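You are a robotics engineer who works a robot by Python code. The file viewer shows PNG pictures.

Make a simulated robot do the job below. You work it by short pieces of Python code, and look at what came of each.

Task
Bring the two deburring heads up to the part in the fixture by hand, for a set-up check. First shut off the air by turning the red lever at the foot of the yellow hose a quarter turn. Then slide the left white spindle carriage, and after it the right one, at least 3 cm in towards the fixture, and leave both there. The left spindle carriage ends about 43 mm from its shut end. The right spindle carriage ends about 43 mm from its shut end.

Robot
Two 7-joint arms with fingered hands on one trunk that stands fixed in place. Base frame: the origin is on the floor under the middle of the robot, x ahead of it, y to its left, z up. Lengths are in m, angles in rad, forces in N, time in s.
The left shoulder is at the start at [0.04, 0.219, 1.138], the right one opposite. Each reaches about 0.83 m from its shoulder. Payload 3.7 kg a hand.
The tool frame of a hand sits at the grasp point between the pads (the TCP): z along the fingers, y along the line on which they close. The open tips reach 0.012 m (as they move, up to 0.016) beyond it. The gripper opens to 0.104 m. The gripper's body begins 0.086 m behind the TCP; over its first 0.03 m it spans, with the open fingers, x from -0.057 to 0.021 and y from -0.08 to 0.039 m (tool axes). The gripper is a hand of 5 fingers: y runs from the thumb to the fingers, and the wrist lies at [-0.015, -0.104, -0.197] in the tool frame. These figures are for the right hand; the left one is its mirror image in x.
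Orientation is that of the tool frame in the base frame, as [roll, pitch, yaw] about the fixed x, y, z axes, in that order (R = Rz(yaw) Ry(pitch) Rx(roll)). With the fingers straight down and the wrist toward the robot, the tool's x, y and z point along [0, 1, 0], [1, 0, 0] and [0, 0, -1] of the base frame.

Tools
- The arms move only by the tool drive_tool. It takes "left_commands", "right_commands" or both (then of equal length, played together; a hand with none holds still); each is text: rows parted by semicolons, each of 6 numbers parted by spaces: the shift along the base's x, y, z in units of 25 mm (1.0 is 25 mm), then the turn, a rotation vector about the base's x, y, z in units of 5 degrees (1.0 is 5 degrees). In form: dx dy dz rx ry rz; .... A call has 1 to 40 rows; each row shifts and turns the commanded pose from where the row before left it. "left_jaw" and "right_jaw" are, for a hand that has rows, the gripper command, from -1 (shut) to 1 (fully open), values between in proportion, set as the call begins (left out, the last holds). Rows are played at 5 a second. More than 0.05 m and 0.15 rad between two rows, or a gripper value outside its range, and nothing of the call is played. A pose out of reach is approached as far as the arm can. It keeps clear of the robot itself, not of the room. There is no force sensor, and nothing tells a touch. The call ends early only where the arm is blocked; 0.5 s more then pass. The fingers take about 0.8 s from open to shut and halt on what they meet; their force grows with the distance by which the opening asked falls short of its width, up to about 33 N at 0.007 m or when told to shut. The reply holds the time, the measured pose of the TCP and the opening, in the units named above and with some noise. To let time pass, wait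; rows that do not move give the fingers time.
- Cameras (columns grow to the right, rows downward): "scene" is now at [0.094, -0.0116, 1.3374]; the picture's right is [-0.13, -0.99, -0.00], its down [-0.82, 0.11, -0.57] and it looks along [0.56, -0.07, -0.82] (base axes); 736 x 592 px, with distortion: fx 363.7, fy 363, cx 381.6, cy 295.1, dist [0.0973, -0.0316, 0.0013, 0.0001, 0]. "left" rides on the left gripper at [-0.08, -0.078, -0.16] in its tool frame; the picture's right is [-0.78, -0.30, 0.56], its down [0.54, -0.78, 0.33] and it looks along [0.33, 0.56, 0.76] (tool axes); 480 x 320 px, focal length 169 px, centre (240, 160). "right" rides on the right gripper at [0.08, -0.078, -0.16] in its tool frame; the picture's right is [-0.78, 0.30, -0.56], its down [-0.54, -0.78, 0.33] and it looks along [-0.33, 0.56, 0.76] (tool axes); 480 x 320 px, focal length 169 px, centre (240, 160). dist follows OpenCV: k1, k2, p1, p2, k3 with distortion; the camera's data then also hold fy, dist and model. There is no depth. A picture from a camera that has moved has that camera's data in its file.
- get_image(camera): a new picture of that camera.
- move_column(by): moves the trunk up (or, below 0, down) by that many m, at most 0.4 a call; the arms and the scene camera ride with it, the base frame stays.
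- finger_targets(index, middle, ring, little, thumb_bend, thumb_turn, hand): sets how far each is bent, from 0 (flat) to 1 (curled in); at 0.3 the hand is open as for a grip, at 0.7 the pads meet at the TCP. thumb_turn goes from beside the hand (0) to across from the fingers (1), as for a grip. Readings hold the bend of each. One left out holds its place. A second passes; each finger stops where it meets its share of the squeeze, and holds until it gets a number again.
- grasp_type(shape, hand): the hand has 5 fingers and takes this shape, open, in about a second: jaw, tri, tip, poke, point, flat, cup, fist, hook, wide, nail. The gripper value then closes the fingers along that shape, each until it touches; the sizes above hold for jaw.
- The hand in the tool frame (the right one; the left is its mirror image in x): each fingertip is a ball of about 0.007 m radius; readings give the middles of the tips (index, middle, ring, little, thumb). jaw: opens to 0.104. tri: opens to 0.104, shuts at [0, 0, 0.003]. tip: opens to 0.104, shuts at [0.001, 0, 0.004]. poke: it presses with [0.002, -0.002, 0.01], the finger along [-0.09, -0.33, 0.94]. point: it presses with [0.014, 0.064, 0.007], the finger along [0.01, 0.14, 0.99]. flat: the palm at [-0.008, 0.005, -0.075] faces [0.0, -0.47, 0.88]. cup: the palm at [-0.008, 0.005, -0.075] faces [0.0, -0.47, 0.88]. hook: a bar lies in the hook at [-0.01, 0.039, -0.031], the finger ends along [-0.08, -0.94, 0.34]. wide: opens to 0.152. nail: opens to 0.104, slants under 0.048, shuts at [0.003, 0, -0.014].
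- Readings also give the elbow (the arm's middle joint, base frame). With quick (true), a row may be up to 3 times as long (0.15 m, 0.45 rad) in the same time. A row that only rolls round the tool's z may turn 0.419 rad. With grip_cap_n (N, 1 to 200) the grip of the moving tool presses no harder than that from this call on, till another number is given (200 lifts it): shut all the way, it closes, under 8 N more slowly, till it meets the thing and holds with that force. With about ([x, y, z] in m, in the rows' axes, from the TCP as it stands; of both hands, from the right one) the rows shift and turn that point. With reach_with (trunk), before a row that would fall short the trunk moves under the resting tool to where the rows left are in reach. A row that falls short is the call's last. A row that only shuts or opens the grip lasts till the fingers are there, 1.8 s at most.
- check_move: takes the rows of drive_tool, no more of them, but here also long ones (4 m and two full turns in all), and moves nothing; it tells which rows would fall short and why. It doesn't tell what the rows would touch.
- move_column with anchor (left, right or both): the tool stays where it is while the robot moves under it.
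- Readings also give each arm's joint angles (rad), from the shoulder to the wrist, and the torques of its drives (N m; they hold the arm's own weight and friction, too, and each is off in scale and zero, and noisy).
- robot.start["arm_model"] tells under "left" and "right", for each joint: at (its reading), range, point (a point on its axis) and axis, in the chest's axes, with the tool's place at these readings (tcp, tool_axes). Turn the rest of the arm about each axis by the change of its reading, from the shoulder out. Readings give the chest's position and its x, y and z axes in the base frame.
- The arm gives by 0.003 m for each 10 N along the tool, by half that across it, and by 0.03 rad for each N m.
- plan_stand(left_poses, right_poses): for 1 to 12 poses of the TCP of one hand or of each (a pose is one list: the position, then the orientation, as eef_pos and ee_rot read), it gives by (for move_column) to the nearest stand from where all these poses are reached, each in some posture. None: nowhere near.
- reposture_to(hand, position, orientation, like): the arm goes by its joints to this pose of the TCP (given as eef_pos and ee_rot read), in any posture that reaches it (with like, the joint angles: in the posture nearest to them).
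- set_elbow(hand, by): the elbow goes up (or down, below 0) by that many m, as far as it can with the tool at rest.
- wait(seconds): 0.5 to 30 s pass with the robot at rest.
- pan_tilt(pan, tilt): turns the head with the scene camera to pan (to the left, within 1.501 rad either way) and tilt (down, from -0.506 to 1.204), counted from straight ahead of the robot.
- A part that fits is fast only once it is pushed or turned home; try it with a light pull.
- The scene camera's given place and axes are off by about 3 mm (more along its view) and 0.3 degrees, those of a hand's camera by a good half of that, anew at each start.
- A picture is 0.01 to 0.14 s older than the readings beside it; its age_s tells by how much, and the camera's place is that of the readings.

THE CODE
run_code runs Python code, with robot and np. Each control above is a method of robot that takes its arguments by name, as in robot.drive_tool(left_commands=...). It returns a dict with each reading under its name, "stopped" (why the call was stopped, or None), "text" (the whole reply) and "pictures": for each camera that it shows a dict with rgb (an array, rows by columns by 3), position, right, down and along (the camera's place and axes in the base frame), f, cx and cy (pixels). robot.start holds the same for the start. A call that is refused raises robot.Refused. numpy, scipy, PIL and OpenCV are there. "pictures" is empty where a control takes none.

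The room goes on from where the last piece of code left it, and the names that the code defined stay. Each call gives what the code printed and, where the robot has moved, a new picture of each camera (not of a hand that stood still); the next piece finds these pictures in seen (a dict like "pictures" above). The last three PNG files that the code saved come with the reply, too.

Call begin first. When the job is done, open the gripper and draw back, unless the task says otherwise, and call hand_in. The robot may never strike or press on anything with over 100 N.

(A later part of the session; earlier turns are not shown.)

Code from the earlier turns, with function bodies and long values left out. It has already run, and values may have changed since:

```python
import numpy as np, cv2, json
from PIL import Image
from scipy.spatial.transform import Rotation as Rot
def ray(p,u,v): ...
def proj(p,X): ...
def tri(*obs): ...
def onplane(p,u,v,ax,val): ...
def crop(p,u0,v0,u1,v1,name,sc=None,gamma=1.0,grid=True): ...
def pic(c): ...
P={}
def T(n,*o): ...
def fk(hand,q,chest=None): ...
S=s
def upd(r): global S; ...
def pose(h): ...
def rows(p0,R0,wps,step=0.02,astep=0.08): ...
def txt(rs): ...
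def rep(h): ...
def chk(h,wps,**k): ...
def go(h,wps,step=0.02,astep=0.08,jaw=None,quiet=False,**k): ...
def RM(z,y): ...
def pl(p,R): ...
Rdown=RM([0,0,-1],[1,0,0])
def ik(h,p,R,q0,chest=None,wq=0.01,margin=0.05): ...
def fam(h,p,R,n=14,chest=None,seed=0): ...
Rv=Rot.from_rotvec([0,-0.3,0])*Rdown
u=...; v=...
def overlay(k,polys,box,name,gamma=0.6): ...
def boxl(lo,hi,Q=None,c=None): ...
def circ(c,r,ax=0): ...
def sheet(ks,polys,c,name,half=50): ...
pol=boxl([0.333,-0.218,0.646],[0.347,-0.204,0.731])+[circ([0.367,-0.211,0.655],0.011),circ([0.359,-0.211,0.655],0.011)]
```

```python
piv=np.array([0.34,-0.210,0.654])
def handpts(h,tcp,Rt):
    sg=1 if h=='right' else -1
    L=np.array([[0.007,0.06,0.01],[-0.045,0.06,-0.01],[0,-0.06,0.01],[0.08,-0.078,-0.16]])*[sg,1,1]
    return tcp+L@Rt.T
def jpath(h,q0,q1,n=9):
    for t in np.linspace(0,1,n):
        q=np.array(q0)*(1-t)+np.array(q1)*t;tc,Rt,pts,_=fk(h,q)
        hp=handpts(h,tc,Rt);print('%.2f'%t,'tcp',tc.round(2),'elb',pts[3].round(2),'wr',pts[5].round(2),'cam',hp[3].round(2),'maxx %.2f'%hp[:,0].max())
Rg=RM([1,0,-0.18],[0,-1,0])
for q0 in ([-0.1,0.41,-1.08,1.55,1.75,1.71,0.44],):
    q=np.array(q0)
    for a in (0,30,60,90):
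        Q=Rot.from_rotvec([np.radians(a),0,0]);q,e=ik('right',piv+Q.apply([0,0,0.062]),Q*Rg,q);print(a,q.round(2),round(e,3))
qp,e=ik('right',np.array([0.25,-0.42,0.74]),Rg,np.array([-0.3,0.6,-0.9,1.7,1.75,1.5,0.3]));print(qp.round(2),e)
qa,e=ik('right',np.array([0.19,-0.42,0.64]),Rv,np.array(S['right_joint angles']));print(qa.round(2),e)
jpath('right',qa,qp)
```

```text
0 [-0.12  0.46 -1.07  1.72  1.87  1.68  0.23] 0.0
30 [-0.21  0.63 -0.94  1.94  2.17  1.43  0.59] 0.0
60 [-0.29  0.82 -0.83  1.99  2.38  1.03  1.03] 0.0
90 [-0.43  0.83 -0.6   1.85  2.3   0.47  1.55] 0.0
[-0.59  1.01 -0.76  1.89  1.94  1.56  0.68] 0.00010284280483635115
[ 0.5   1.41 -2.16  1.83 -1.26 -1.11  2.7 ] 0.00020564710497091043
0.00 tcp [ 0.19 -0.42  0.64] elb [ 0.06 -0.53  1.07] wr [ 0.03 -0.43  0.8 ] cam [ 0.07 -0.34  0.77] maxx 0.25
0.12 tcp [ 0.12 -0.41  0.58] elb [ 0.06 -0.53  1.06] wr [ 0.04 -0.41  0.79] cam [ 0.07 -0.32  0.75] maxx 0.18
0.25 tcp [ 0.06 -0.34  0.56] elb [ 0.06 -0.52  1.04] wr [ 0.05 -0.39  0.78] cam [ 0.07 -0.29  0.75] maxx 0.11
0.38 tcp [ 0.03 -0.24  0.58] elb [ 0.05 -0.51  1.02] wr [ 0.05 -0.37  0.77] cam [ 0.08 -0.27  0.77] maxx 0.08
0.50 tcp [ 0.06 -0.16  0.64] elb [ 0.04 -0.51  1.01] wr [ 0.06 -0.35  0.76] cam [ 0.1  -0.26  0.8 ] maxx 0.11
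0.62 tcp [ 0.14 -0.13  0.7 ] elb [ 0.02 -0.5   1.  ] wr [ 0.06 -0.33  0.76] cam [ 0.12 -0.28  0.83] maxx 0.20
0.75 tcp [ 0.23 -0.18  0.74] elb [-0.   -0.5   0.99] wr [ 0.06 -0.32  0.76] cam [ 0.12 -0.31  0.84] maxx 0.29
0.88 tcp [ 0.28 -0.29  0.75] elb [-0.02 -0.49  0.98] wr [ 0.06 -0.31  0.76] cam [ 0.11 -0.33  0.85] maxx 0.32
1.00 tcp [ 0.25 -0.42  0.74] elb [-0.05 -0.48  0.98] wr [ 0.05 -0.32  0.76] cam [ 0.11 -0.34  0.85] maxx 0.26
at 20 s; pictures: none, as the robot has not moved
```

```python
qa,e=ik('right',np.array([0.2,-0.44,0.66]),Rv,np.array([0.3,1.4,-1.8,1.8,-1.5,-1.0,2.7]));print(qa.round(2),e)
qn=np.array(S['right_joint angles'])
q1=np.array([0.1,1.2,-1.45,1.55,-1.2,-0.6,2.2])
q2=np.array([0.0,1.15,-1.3,1.5,-0.8,-0.05,1.8])
q3=np.array([0.0,1.15,-1.3,1.5,1.9,0.05,-0.3])
q4=np.array([-0.3,1.1,-1.0,1.7,1.95,0.8,0.2])
for a,b in ((qn,q1),(q1,q2),(q2,q3),(q3,q4),(q4,qp)):
    jpath('right',a,b,4);print()
```

```text
[ 0.26  1.51 -1.84  1.86 -1.32 -1.    2.73] 3.296149458965804e-05
0.00 tcp [ 0.25 -0.22  0.62] elb [ 0.13 -0.46  0.96] wr [ 0.09 -0.23  0.78] cam [ 0.13 -0.14  0.75] maxx 0.31
0.33 tcp [ 0.26 -0.26  0.59] elb [ 0.1  -0.48  0.97] wr [ 0.1  -0.28  0.75] cam [ 0.13 -0.19  0.72] maxx 0.32
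0.67 tcp [ 0.26 -0.32  0.57] elb [ 0.08 -0.49  0.98] wr [ 0.11 -0.35  0.73] cam [ 0.13 -0.25  0.69] maxx 0.33
1.00 tcp [ 0.25 -0.41  0.55] elb [ 0.06 -0.51  1.01] wr [ 0.12 -0.43  0.73] cam [ 0.12 -0.34  0.67] maxx 0.31

0.00 tcp [ 0.25 -0.41  0.55] elb [ 0.06 -0.51  1.01] wr [ 0.12 -0.43  0.73] cam [ 0.12 -0.34  0.67] maxx 0.31
0.33 tcp [ 0.21 -0.4   0.52] elb [ 0.05 -0.51  1.  ] wr [ 0.12 -0.43  0.73] cam [ 0.11 -0.34  0.67] maxx 0.29
0.67 tcp [ 0.18 -0.39  0.51] elb [ 0.05 -0.5   1.  ] wr [ 0.12 -0.42  0.72] cam [ 0.1  -0.33  0.68] maxx 0.26
1.00 tcp [ 0.15 -0.36  0.51] elb [ 0.05 -0.5   0.99] wr [ 0.12 -0.42  0.72] cam [ 0.09 -0.33  0.69] maxx 0.23

0.00 tcp [ 0.15 -0.36  0.51] elb [ 0.05 -0.5   0.99] wr [ 0.12 -0.42  0.72] cam [ 0.09 -0.33  0.69] maxx 0.23
0.33 tcp [ 0.15 -0.35  0.51] elb [ 0.05 -0.5   0.99] wr [ 0.12 -0.42  0.72] cam [ 0.1  -0.32  0.7 ] maxx 0.22
0.67 tcp [ 0.15 -0.34  0.51] elb [ 0.05 -0.5   0.99] wr [ 0.12 -0.42  0.72] cam [ 0.12 -0.32  0.71] maxx 0.22
1.00 tcp [ 0.16 -0.34  0.52] elb [ 0.05 -0.5   0.99] wr [ 0.12 -0.42  0.72] cam [ 0.14 -0.32  0.71] maxx 0.22

0.00 tcp [ 0.16 -0.34  0.52] elb [ 0.05 -0.5   0.99] wr [ 0.12 -0.42  0.72] cam [ 0.14 -0.32  0.71] maxx 0.22
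0.33 tcp [ 0.2  -0.32  0.53] elb [ 0.03 -0.5   0.99] wr [ 0.11 -0.4   0.72] cam [ 0.16 -0.31  0.72] maxx 0.26
0.67 tcp [ 0.24 -0.32  0.56] elb [ 0.02 -0.5   0.98] wr [ 0.1  -0.38  0.73] cam [ 0.17 -0.31  0.75] maxx 0.30
1.00 tcp [ 0.27 -0.34  0.6 ] elb [ 0.   -0.49  0.98] wr [ 0.09 -0.37  0.73] cam [ 0.18 -0.32  0.77] maxx 0.32

0.00 tcp [ 0.27 -0.34  0.6 ] elb [ 0.   -0.49  0.98] wr [ 0.09 -0.37  0.73] cam [ 0.18 -0.32  0.77] maxx 0.32
0.33 tcp [ 0.28 -0.36  0.64] elb [-0.01 -0.49  0.98] wr [ 0.08 -0.35  0.74] cam [ 0.16 -0.33  0.8 ] maxx 0.32
0.67 tcp [ 0.27 -0.39  0.69] elb [-0.03 -0.49  0.98] wr [ 0.07 -0.33  0.75] cam [ 0.14 -0.33  0.82] maxx 0.30
1.00 tcp [ 0.25 -0.42  0.74] elb [-0.05 -0.48  0.98] wr [ 0.05 -0.32  0.76] cam [ 0.11 -0.34  0.85] maxx 0.26
at 20 s; pictures: none, as the robot has not moved
```

```python
def goq(h,q):
    tc,Rt,_,_=fk(h,q)
    try:
        r=upd(robot.reposture_to(hand=h,position=list(map(float,tc)),orientation=list(map(float,Rot.from_matrix(Rt).as_euler('xyz'))),like=list(map(float,q))));rep(h);return True
    except robot.Refused as e:
        print('refused',e);return False
go('right',[([0.21,-0.26,0.61],None),([0.21,-0.40,0.60],None)])
q2=np.array([-0.1,1.15,-1.25,1.5,-0.8,-0.25,1.8])
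q3=np.array([-0.1,1.15,-1.25,1.5,1.9,0.25,-0.3])
q4=np.array([-0.42,1.1,-0.9,1.75,1.95,0.9,0.2])
ok=goq('right',q2)
if ok: ok=goq('right',q3)
```

```text
right pos [0.21, -0.3997, 0.6026] rot [2.838, 0.0, 1.573] w 0.1036 q [0.452, 1.272, -2.089, 1.742, -1.185, -1.114, 2.658] tau [1.96, 9.7, 1.05, 2.98, -0.37, -1.04, -0.02] elbow [0.0808, -0.5167, 1.0375] chest z 1.1374 stopped None
right pos [0.1453, -0.3987, 0.4984] rot [-2.906, 0.044, 1.983] w 0.1036 q [-0.136, 1.15, -1.199, 1.511, -0.737, -0.248, 1.719] tau [0.83, 10.5, 1.97, 2.77, -0.21, -0.24, 0.08] elbow [0.0275, -0.4999, 0.992] chest z 1.1372 stopped None
right pos [0.1644, -0.3581, 0.5134] rot [-2.924, -0.286, 1.462] w 0.1036 q [-0.113, 1.155, -1.232, 1.511, 1.911, 0.248, -0.321] tau [0.3, 10.72, 1.76, 2.23, -0.25, 0.36, 0.07] elbow [0.0292, -0.5036, 0.9904] chest z 1.1383 stopped None
at 29 s; pictures: scene, right
```

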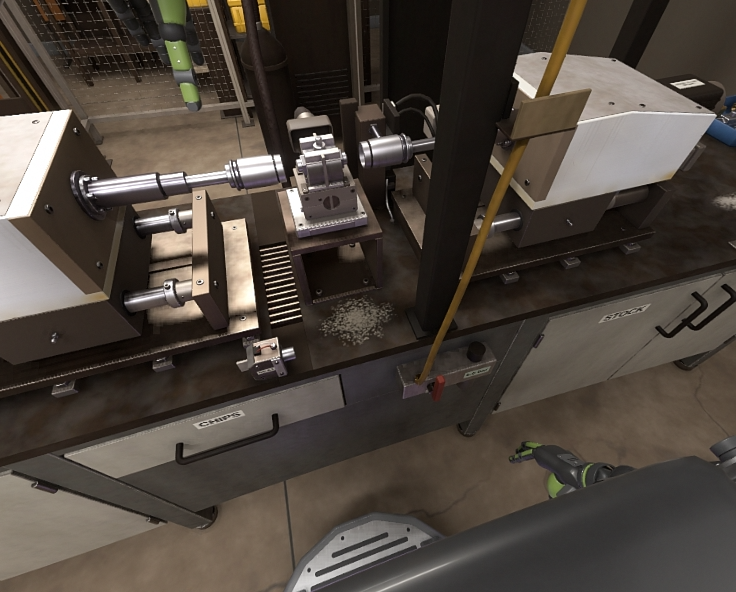

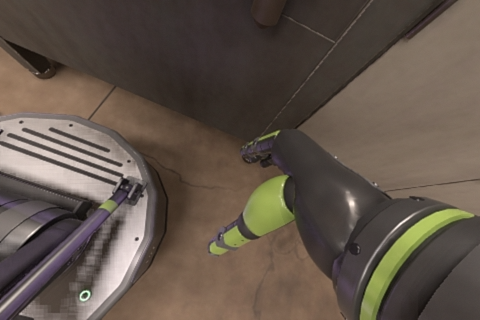

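```python
ok=goq('right',q4)
if ok: ok=goq('right',qp)
def arc(p0,R0,a0,a1,n):
    out=[]
    for a in np.linspace(a0,a1,n+1)[1:]:
        Q=Rot.from_rotvec([np.radians(a),0,0]);out.append((piv+Q.apply(np.array(p0)-piv),Q*R0))
    return out
G=np.array([0.336,-0.210,0.717])
chk('right',[([0.28,-0.3,0.72],Rg),([0.29,-0.21,0.725],Rg),(G,Rg)]+arc(G,Rg,0,92,6))
```

```text
right pos [0.2633, -0.3534, 0.6223] rot [3.052, -0.783, 0.761] w 0.1036 q [-0.442, 1.103, -0.874, 1.763, 1.948, 0.895, 0.194] tau [0.47, 8.23, 2.17, 3.53, -0.69, 0.74, 0.02] elbow [-0.0163, -0.4959, 0.9916] chest z 1.1375 stopped None
right pos [0.2508, -0.42, 0.7412] rot [-3.13, -1.395, -0.013] w 0.1036 q [-0.625, 0.997, -0.71, 1.899, 1.925, 1.541, 0.67] tau [-1.18, 6.72, 1.5, 3.6, -0.91, 0.91, -0.12] elbow [-0.0542, -0.4805, 0.9779] chest z 1.137 stopped None
every row is in reach
right fingertips at the last pose, as now bent (base frame): [[0.339, -0.276, 0.593], [0.337, -0.26, 0.593], [0.33, -0.244, 0.594], [0.308, -0.232, 0.596], [0.336, -0.275, 0.711]]
at 32 s; pictures: scene, right
```

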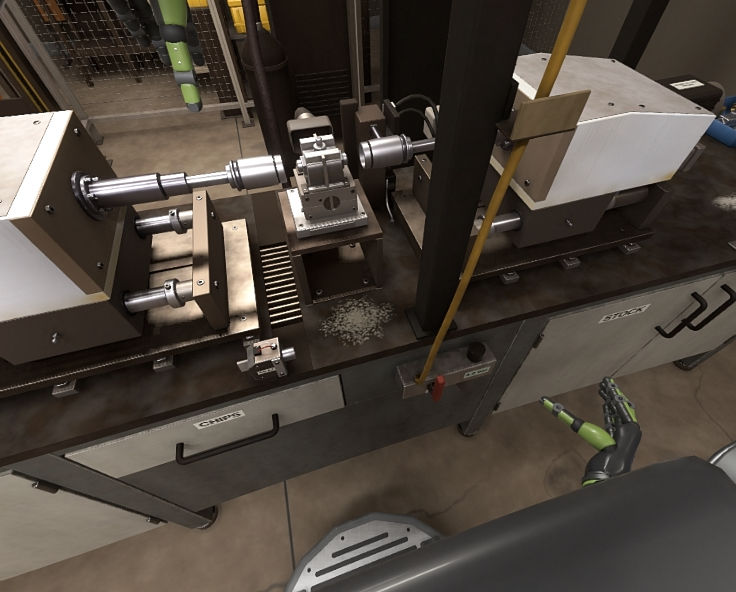

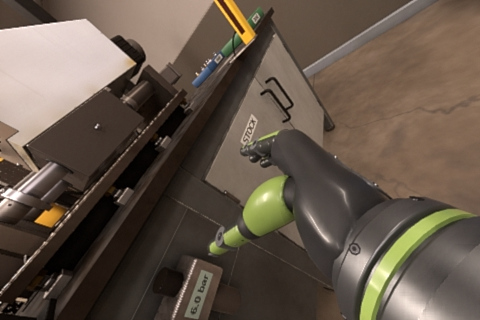

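```python
go('right',[([0.28,-0.3,0.72],Rg),([0.295,-0.21,0.722],Rg)],jaw=-0.35)
upd(robot.pan_tilt(pan=-0.55,tilt=1.1))
upd(robot.wait(seconds=0.5))
def tips(h):
    p,R=pose(h);return (p+R.apply(np.array(S[h+'_fingertips']))).round(4)
print(tips('right'))
def look(n):
    P['r'+n]=pic('right');P['s'+n]=pic('scene')
look('5')
def lev(a=0): return boxl([0.334,-0.2162,0.648],[0.346,-0.2038,0.732],Rot.from_rotvec([np.radians(a),0,0]),piv)
sheet(['r5','s5'],lev()+[circ(t,0.007) for t in tips('right')],[0.33,-0.21,0.70],'a.png',half=58)
```

```text
right pos [0.2942, -0.2091, 0.7225] rot [-3.14, -1.395, -0.002] w 0.0325 q [-0.344, 0.419, -0.929, 1.778, 1.689, 1.609, 0.229] tau [-0.82, 1.17, 0.3, 5.66, -1.14, 0.35, 0.02] elbow [-0.0466, -0.3344, 0.8544] chest z 1.1364 stopped None
[[ 0.2987 -0.233   0.7273]
 [ 0.2962 -0.2329  0.711 ]
 [ 0.2887 -0.2343  0.6955]
 [ 0.274  -0.2361  0.6825]
 [ 0.2967 -0.184   0.7215]]
at 37 s; pictures: scene, right, a.png
```

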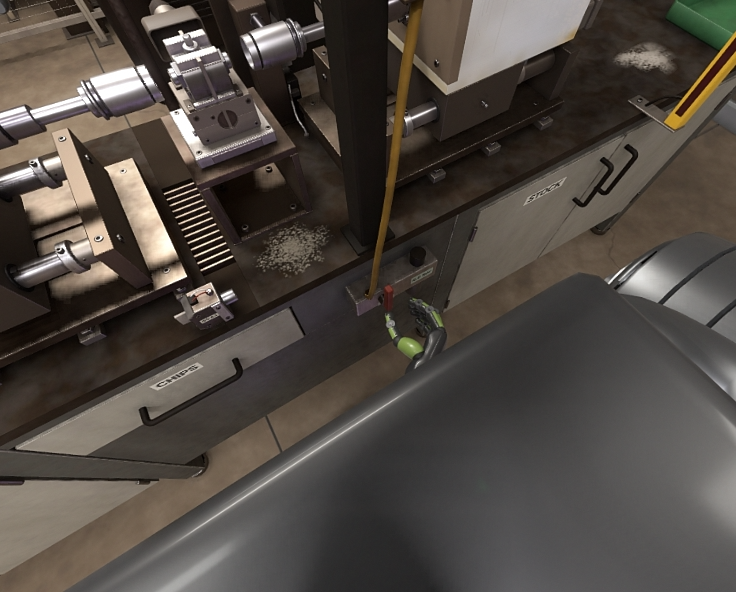

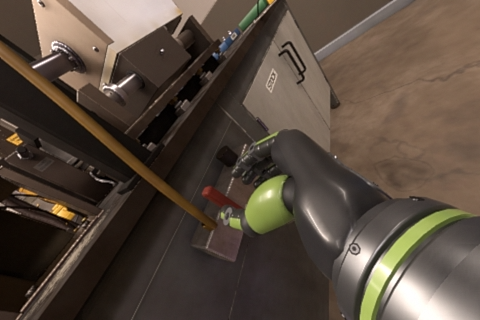

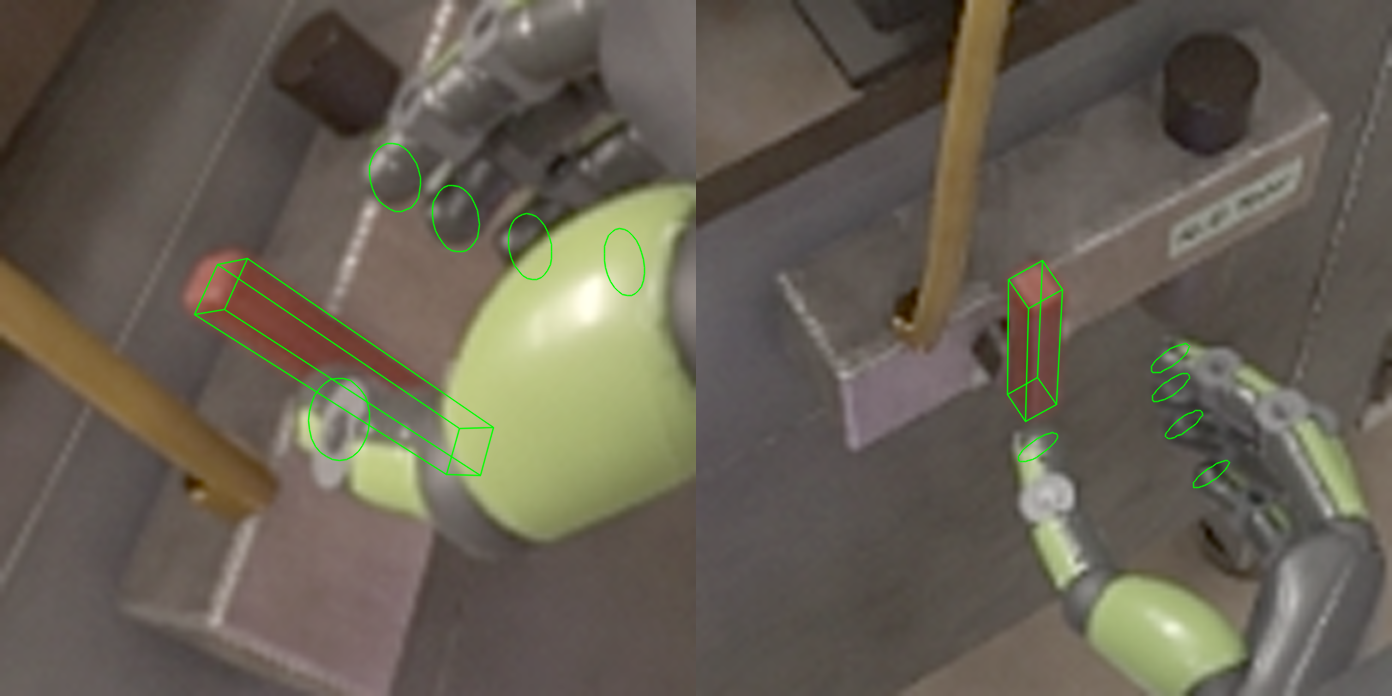

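```python
G=np.array([0.338,-0.210,0.717])
go('right',[(G,Rg)],step=0.008)
print(tips('right'))
go('right',[(G,Rg)]*4,jaw=-1,grip_cap_n=15)
upd(robot.wait(seconds=0.5));rep('right')
print(tips('right'),S['right_bend'])
look('6')
sheet(['r6','s6'],lev()+[circ(t,0.007) for t in tips('right')],[0.33,-0.21,0.70],'a.png',half=58)
```

```text
right pos [0.3384, -0.2118, 0.717] rot [-3.14, -1.395, -0.003] w 0.0325 q [-0.257, 0.386, -0.88, 1.721, 1.747, 1.538, 0.199] tau [1.5, 1.72, 1.21, 5.95, -1.03, 0.28, -0.04] elbow [-0.0266, -0.3269, 0.8445] chest z 1.1364 stopped None
[[ 0.3433 -0.2356  0.7217]
 [ 0.3408 -0.2355  0.7054]
 [ 0.3332 -0.2369  0.6899]
 [ 0.3186 -0.2387  0.6769]
 [ 0.3413 -0.1866  0.7159]]
right pos [0.3379, -0.2111, 0.7167] rot [3.093, -1.388, 0.044] w 0.0088 q [-0.258, 0.384, -0.88, 1.721, 1.744, 1.543, 0.188] tau [1.11, 0.62, -0.12, 6.09, -1.07, -0.33, -0.05] elbow [-0.0266, -0.3269, 0.8445] chest z 1.1364 stopped None
right pos [0.3381, -0.2108, 0.7167] rot [3.091, -1.389, 0.048] w 0.0068 q [-0.257, 0.382, -0.881, 1.721, 1.742, 1.543, 0.188] tau [1.14, -0.36, -0.31, 6.12, -1.2, -0.23, 0.0] elbow [-0.0246, -0.3221, 0.8439] chest z 1.1364 stopped None
[[ 0.3446 -0.2206  0.7206]
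 [ 0.3389 -0.2214  0.7064]
 [ 0.3333 -0.2224  0.6899]
 [ 0.3185 -0.2169  0.6775]
 [ 0.3418 -0.1979  0.7156]] [0.66, 0.67, 0.67, 0.71, 0.66, 1.0]
at 40 s; pictures: scene, right, a.png
```

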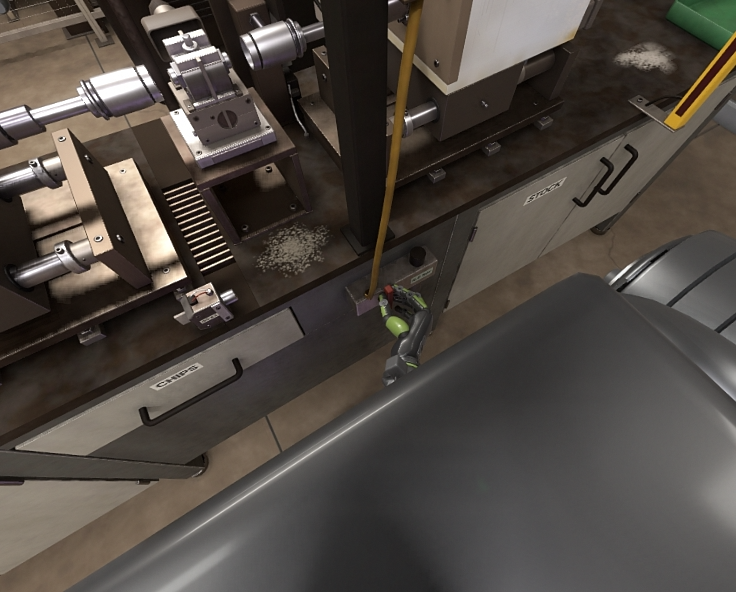

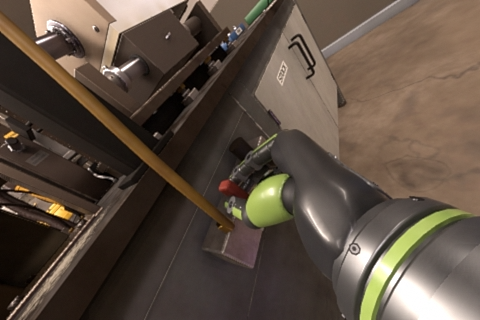

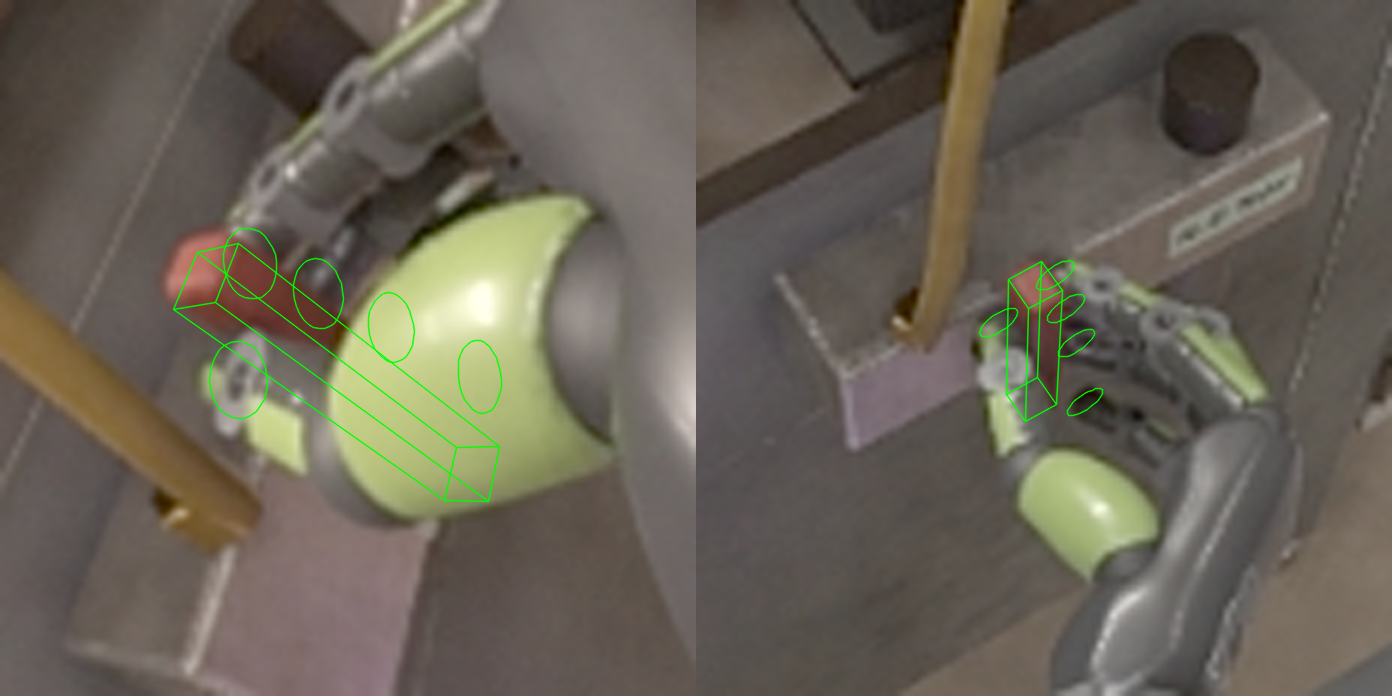

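```python
def turn(a0,a1,da=2.0,**k):
    n=int(np.ceil(abs(a1-a0)/da));w=arc(G,Rg,a0,a1,n)
    Q=Rot.from_rotvec([np.radians(a0),0,0])
    rs=rows(piv+Q.apply(G-piv),Q*Rg,w,0.05,0.15)
    r=upd(robot.drive_tool(right_commands=txt(rs),**k));rep('right');print('target',w[-1][0].round(4),'ang err',((w[-1][1]*pose('right')[1].inv()).as_rotvec()).round(3));print(tips('right'),S['right_bend'])
turn(0,6,1.0)
look('7')
sheet(['r7','s7'],lev(6)+[circ(t,0.007) for t in tips('right')],[0.33,-0.21,0.70],'a.png',half=58)
```

```text
right pos [0.3384, -0.2132, 0.7166] rot [-2.648, -1.363, -0.477] w 0.007 q [-0.267, 0.419, -0.878, 1.78, 1.817, 1.51, 0.243] tau [0.81, 2.62, 2.16, 5.68, -0.74, 0.72, 0.11] elbow [-0.0276, -0.3337, 0.8513] chest z 1.136 stopped None
target [ 0.338  -0.2166  0.7167] ang err [ 0.007 -0.005 -0.008]
[[ 0.3439 -0.2214  0.7219]
 [ 0.3406 -0.2214  0.7039]
 [ 0.3343 -0.2212  0.6885]
 [ 0.3187 -0.2153  0.6771]
 [ 0.3413 -0.1985  0.7167]] [0.69, 0.68, 0.67, 0.71, 0.65, 1.0]
at 42 s; pictures: scene, right, a.png
```

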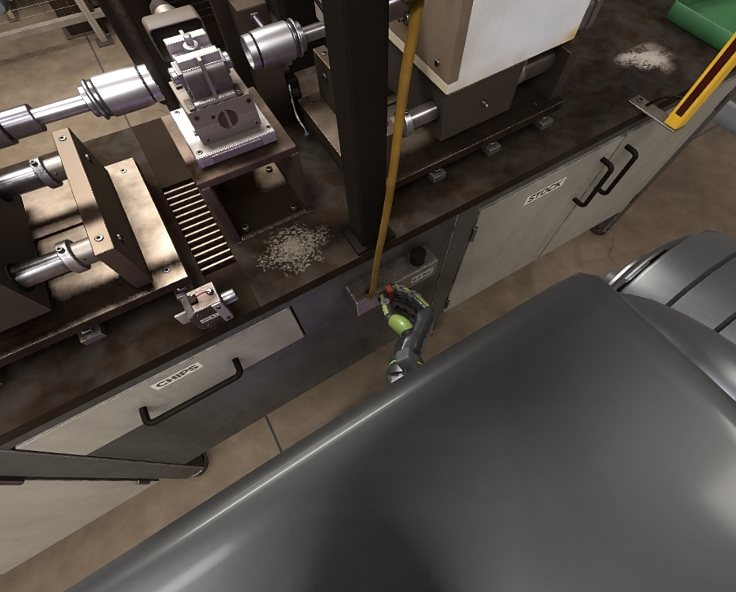

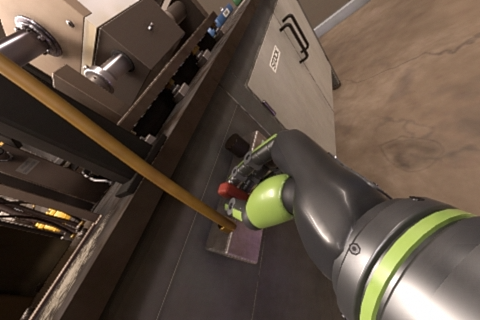

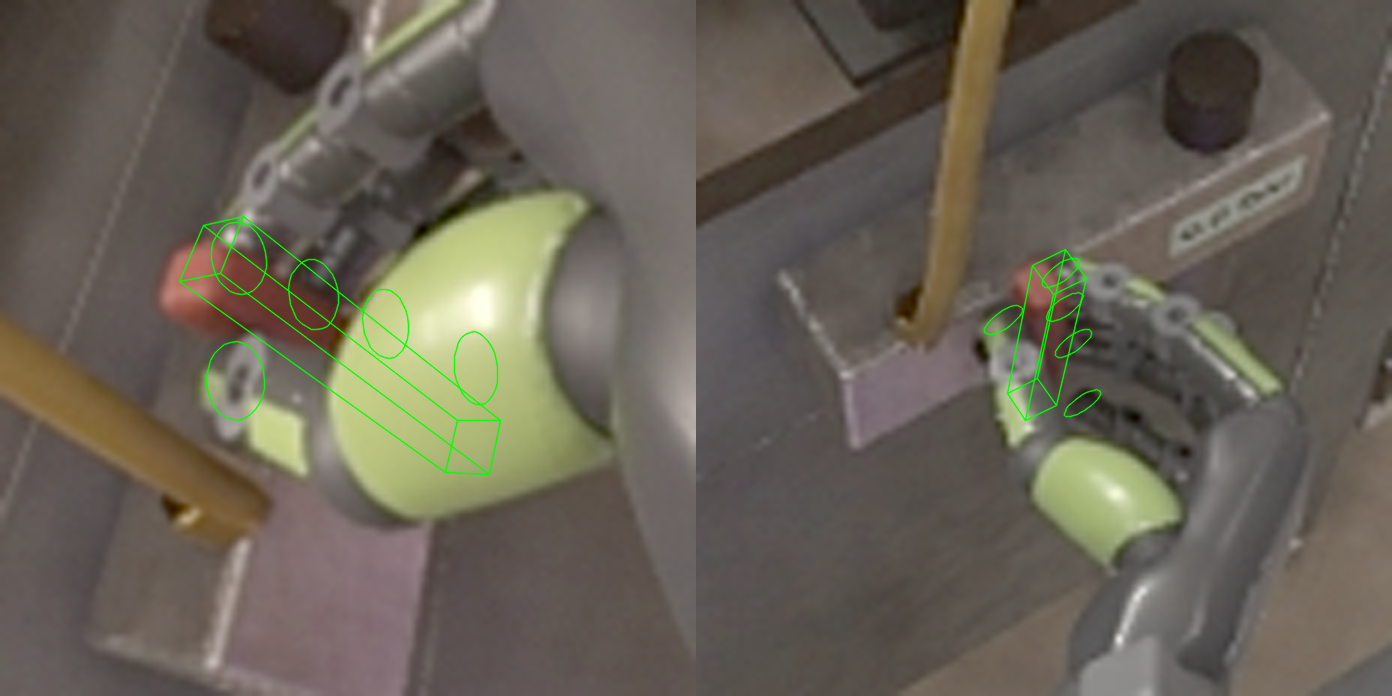

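```python
turn(6,0,1.0)
turn(0,-7,1.0)
look('8')
sheet(['r8','s8'],lev(0)+[circ(t,0.007) for t in tips('right')],[0.33,-0.21,0.70],'a.png',half=58)
```

```text
right pos [0.3373, -0.2101, 0.7163] rot [3.122, -1.385, 0.015] w 0.006 q [-0.251, 0.389, -0.89, 1.726, 1.754, 1.55, 0.188] tau [1.32, -0.52, -0.76, 6.29, -1.29, -0.44, -0.11] elbow [-0.0237, -0.3266, 0.8455] chest z 1.1367 stopped None
target [ 0.338 -0.21   0.717] ang err [ 0.004 -0.008  0.004]
[[ 0.3433 -0.2216  0.7221]
 [ 0.3391 -0.222   0.7048]
 [ 0.3321 -0.222   0.6888]
 [ 0.3175 -0.216   0.6772]
 [ 0.3401 -0.1971  0.7164]] [0.65, 0.66, 0.67, 0.71, 0.66, 1.0]
right pos [0.3369, -0.2076, 0.7156] rot [2.542, -1.343, 0.576] w 0.007 q [-0.234, 0.358, -0.904, 1.656, 1.682, 1.592, 0.122] tau [1.71, -3.77, -4.26, 7.36, -1.93, -2.38, -0.17] elbow [-0.017, -0.3169, 0.8402] chest z 1.1375 stopped None
target [ 0.338  -0.2023  0.7165] ang err [ 0.006 -0.011  0.013]
[[ 0.3435 -0.2211  0.7229]
 [ 0.3386 -0.2224  0.7065]
 [ 0.3315 -0.2227  0.6898]
 [ 0.3169 -0.2181  0.6776]
 [ 0.3398 -0.1974  0.716 ]] [0.62, 0.65, 0.67, 0.71, 0.67, 1.0]
at 45 s; pictures: scene, right, a.png
```

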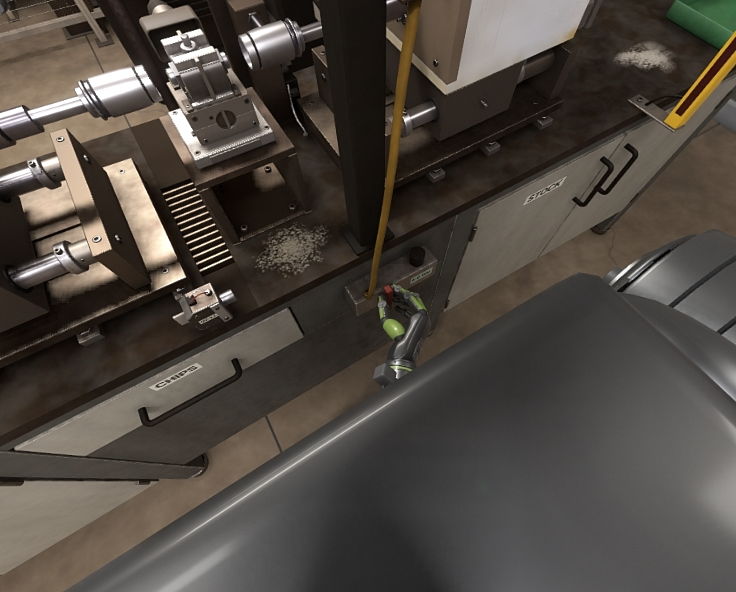

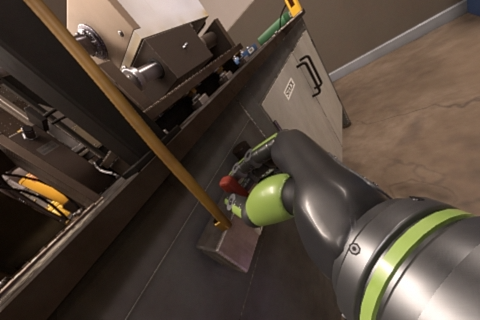

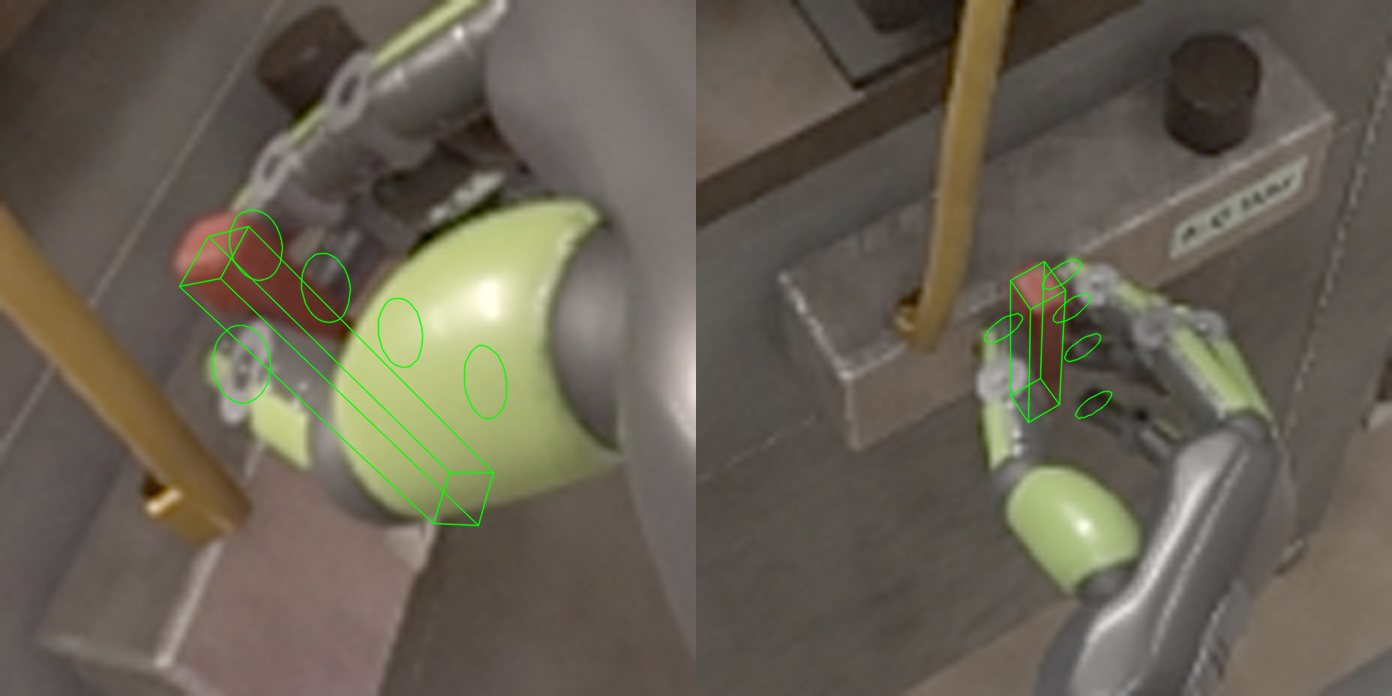

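```python
turn(-7,0,1.0)
turn(0,7,1.0,right_jaw=-1,grip_cap_n=28)
turn(7,12,1.0)
look('9')
sheet(['r9','s9'],lev(0)+[circ(t,0.007) for t in tips('right')],[0.33,-0.21,0.70],'a.png',half=58)
```

```text
right pos [0.3367, -0.2102, 0.7158] rot [3.12, -1.39, 0.021] w 0.0065 q [-0.258, 0.386, -0.881, 1.724, 1.745, 1.539, 0.19] tau [0.25, 0.59, -0.65, 5.93, -0.71, -0.68, -0.2] elbow [-0.0221, -0.3236, 0.8443] chest z 1.1376 stopped None
target [ 0.338 -0.21   0.717] ang err [ 0.004 -0.003  0.   ]
[[ 0.3421 -0.2214  0.7203]
 [ 0.3384 -0.221   0.7044]
 [ 0.3313 -0.2211  0.6894]
 [ 0.3171 -0.2161  0.6766]
 [ 0.3397 -0.1965  0.7152]] [0.66, 0.67, 0.67, 0.71, 0.67, 1.0]
right pos [0.3378, -0.2164, 0.7157] rot [-2.562, -1.354, -0.563] w 0.004 q [-0.271, 0.426, -0.873, 1.789, 1.827, 1.501, 0.257] tau [-0.33, 2.81, 1.18, 4.78, -0.17, 0.5, 0.01] elbow [-0.0235, -0.3351, 0.8492] chest z 1.1376 stopped None
target [ 0.338  -0.2177  0.7165] ang err [ 0.004 -0.004 -0.006]
[[ 0.3433 -0.226   0.7196]
 [ 0.3403 -0.2254  0.7032]
 [ 0.3313 -0.224   0.688 ]
 [ 0.3188 -0.2172  0.6759]
 [ 0.3411 -0.2035  0.7159]] [0.68, 0.68, 0.68, 0.71, 0.65, 1.0]
right pos [0.3375, -0.2214, 0.7162] rot [-2.295, -1.297, -0.822] w 0.004 q [-0.288, 0.449, -0.85, 1.831, 1.881, 1.463, 0.302] tau [-0.58, 2.95, 1.53, 5.42, -0.33, 0.51, 0.03] elbow [-0.0299, -0.3441, 0.8548] chest z 1.1376 stopped None
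target [ 0.338  -0.2231  0.7156] ang err [ 0.006 -0.006 -0.007]
[[ 0.343  -0.2313  0.7192]
 [ 0.34   -0.2293  0.703 ]
 [ 0.3312 -0.2264  0.6874]
 [ 0.3185 -0.2188  0.6765]
 [ 0.3408 -0.2086  0.7175]] [0.68, 0.68, 0.68, 0.71, 0.65, 1.0]
at 50 s; pictures: scene, right, a.png
```

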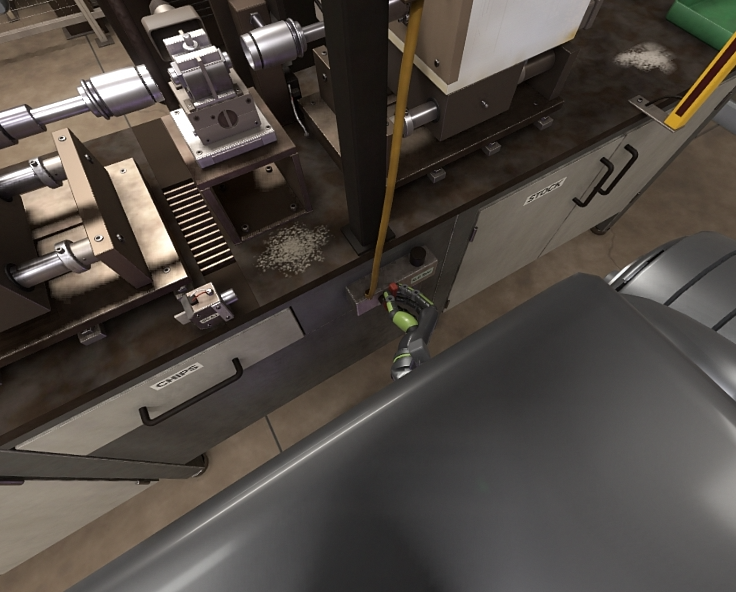

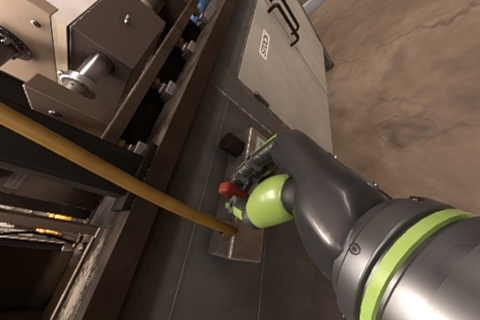

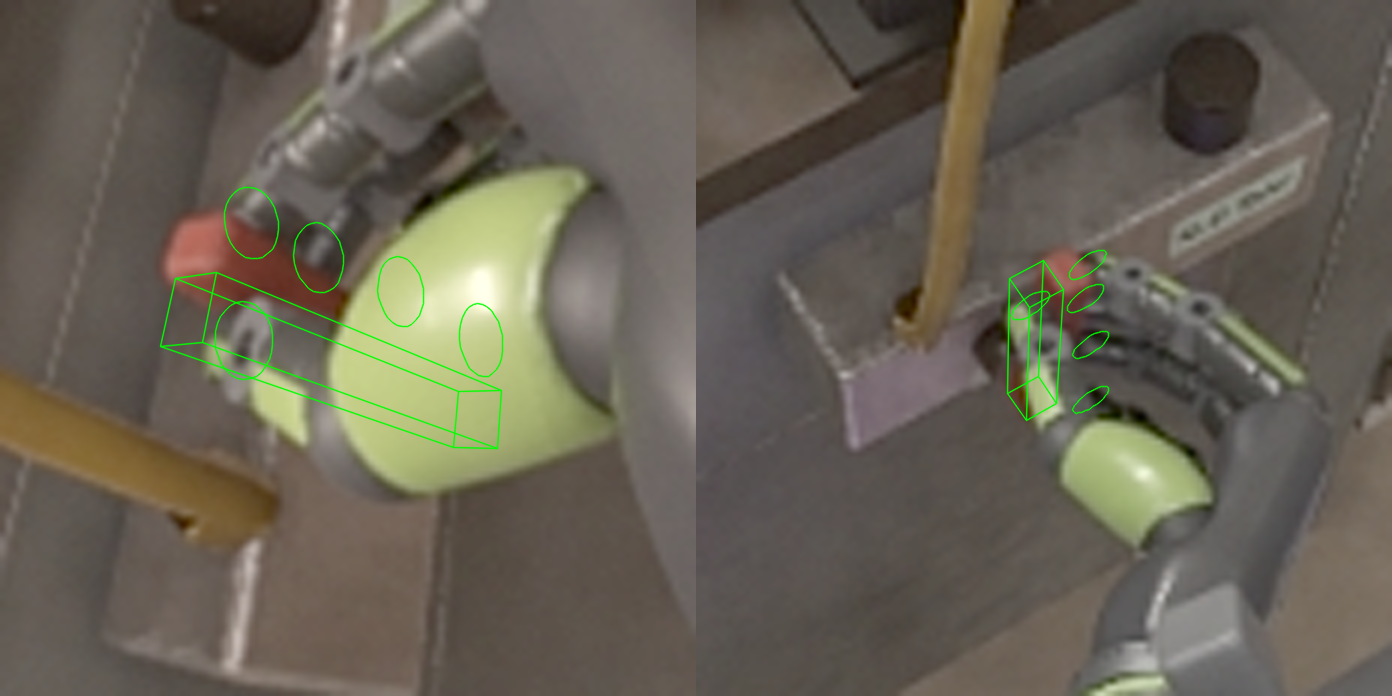

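```python
turn(12,45,2.0)
turn(45,80,2.0)
look('10')
sheet(['r10','s10'],lev(77)+[circ(t,0.007) for t in tips('right')],[0.33,-0.25,0.67],'a.png',half=58)
```

```text
right pos [0.3372, -0.2526, 0.6991] rot [-1.75, -0.77, -1.313] w 0.0035 q [-0.382, 0.644, -0.712, 1.997, 2.244, 1.147, 0.695] tau [-1.16, 5.4, 2.8, 5.37, -0.47, 0.88, 0.15] elbow [-0.0449, -0.3993, 0.8888] chest z 1.1376 stopped None
target [ 0.338  -0.2545  0.6985] ang err [ 0.001 -0.003 -0.006]
[[ 0.3426 -0.2626  0.6962]
 [ 0.3397 -0.2519  0.6837]
 [ 0.3317 -0.241   0.673 ]
 [ 0.3182 -0.2286  0.6674]
 [ 0.3401 -0.2436  0.7081]] [0.67, 0.68, 0.68, 0.71, 0.65, 1.0]
right pos [0.3375, -0.2669, 0.6658] rot [-1.597, -0.173, -1.379] w 0.0037 q [-0.48, 0.773, -0.548, 1.92, 2.389, 0.59, 1.23] tau [-1.41, 7.5, 4.27, 2.78, -0.04, 1.22, 0.31] elbow [-0.0535, -0.4339, 0.9213] chest z 1.1376 stopped None
target [ 0.338  -0.272   0.6649] ang err [ 0.     0.005 -0.012]
[[ 0.3429 -0.2714  0.658 ]
 [ 0.34   -0.2575  0.6536]
 [ 0.3319 -0.2425  0.6511]
 [ 0.3183 -0.2292  0.6535]
 [ 0.3404 -0.2647  0.6783]] [0.67, 0.69, 0.69, 0.71, 0.65, 1.0]
at 57 s; pictures: scene, right, a.png
```

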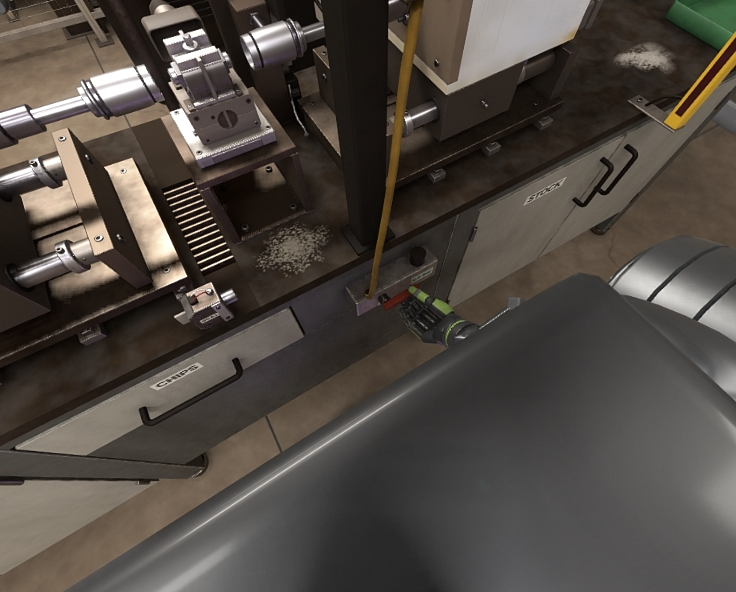

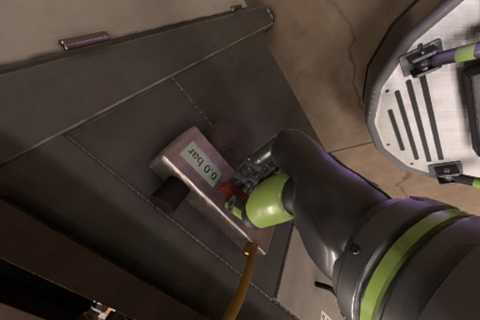

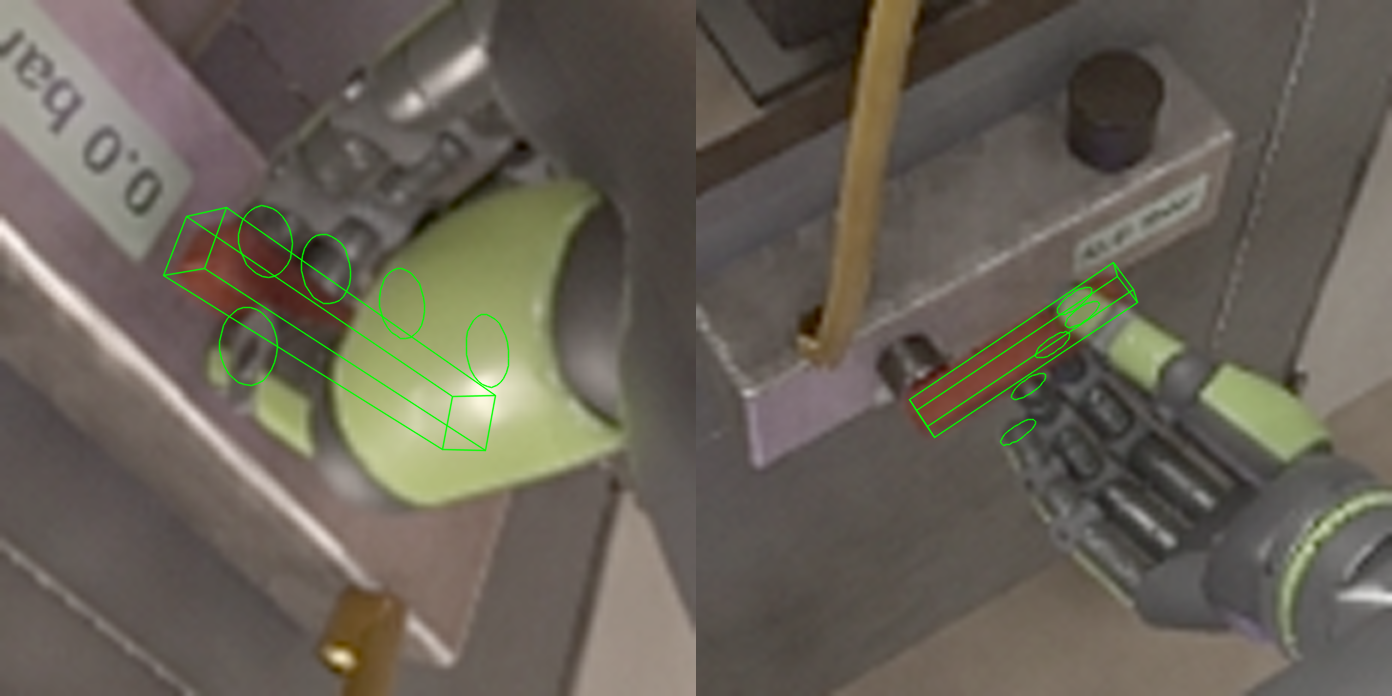

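```python
turn(80,88,1.5)
turn(88,92,1.0)
turn(92,95,1.0)
look('11')
sheet(['r11','s11'],lev(90)+[circ(t,0.007) for t in tips('right')],[0.33,-0.25,0.67],'a.png',half=58)
```

```text
right pos [0.3369, -0.267, 0.6584] rot [-1.572, -0.031, -1.38] w 0.0021 q [-0.496, 0.775, -0.511, 1.871, 2.353, 0.438, 1.393] tau [-0.59, 8.34, 4.87, 1.19, 0.3, 1.86, 0.33] elbow [-0.0583, -0.4335, 0.9279] chest z 1.1378 stopped None
target [ 0.338  -0.273   0.6562] ang err [-0.004  0.004 -0.013]
[[ 0.3437 -0.2744  0.6498]
 [ 0.338  -0.2549  0.6489]
 [ 0.3313 -0.2398  0.6472]
 [ 0.3176 -0.2279  0.6517]
 [ 0.3398 -0.2666  0.6711]] [0.66, 0.68, 0.68, 0.71, 0.65, 1.0]
right pos [0.3367, -0.269, 0.6575] rot [-1.557, 0.031, -1.379] w 0.0018 q [-0.513, 0.761, -0.471, 1.85, 2.33, 0.36, 1.452] tau [-2.81, 6.67, 1.62, -0.67, 0.96, 1.36, 0.3] elbow [-0.0609, -0.4297, 0.9247] chest z 1.1381 stopped None
target [ 0.338  -0.273   0.6518] ang err [ 0.002  0.008 -0.013]
[[ 0.3426 -0.2758  0.6492]
 [ 0.3381 -0.2563  0.6492]
 [ 0.3311 -0.2411  0.6481]
 [ 0.3174 -0.2296  0.6533]
 [ 0.3398 -0.2669  0.6722]] [0.67, 0.69, 0.68, 0.71, 0.65, 1.0]
right pos [0.3378, -0.2692, 0.654] rot [-1.542, 0.077, -1.377] w 0.0027 q [-0.531, 0.738, -0.428, 1.827, 2.3, 0.284, 1.497] tau [-4.65, 5.45, 1.01, -1.93, 0.93, 1.07, 0.45] elbow [-0.0632, -0.4273, 0.9211] chest z 1.1381 stopped None
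target [ 0.338  -0.2728  0.6485] ang err [ 0.006  0.015 -0.014]
[[ 0.3415 -0.2714  0.6484]
 [ 0.3388 -0.2572  0.6477]
 [ 0.3322 -0.2409  0.6459]
 [ 0.3185 -0.2297  0.6515]
 [ 0.3408 -0.267   0.6707]] [0.7, 0.7, 0.68, 0.71, 0.65, 1.0]
at 61 s; pictures: scene, right, a.png
```

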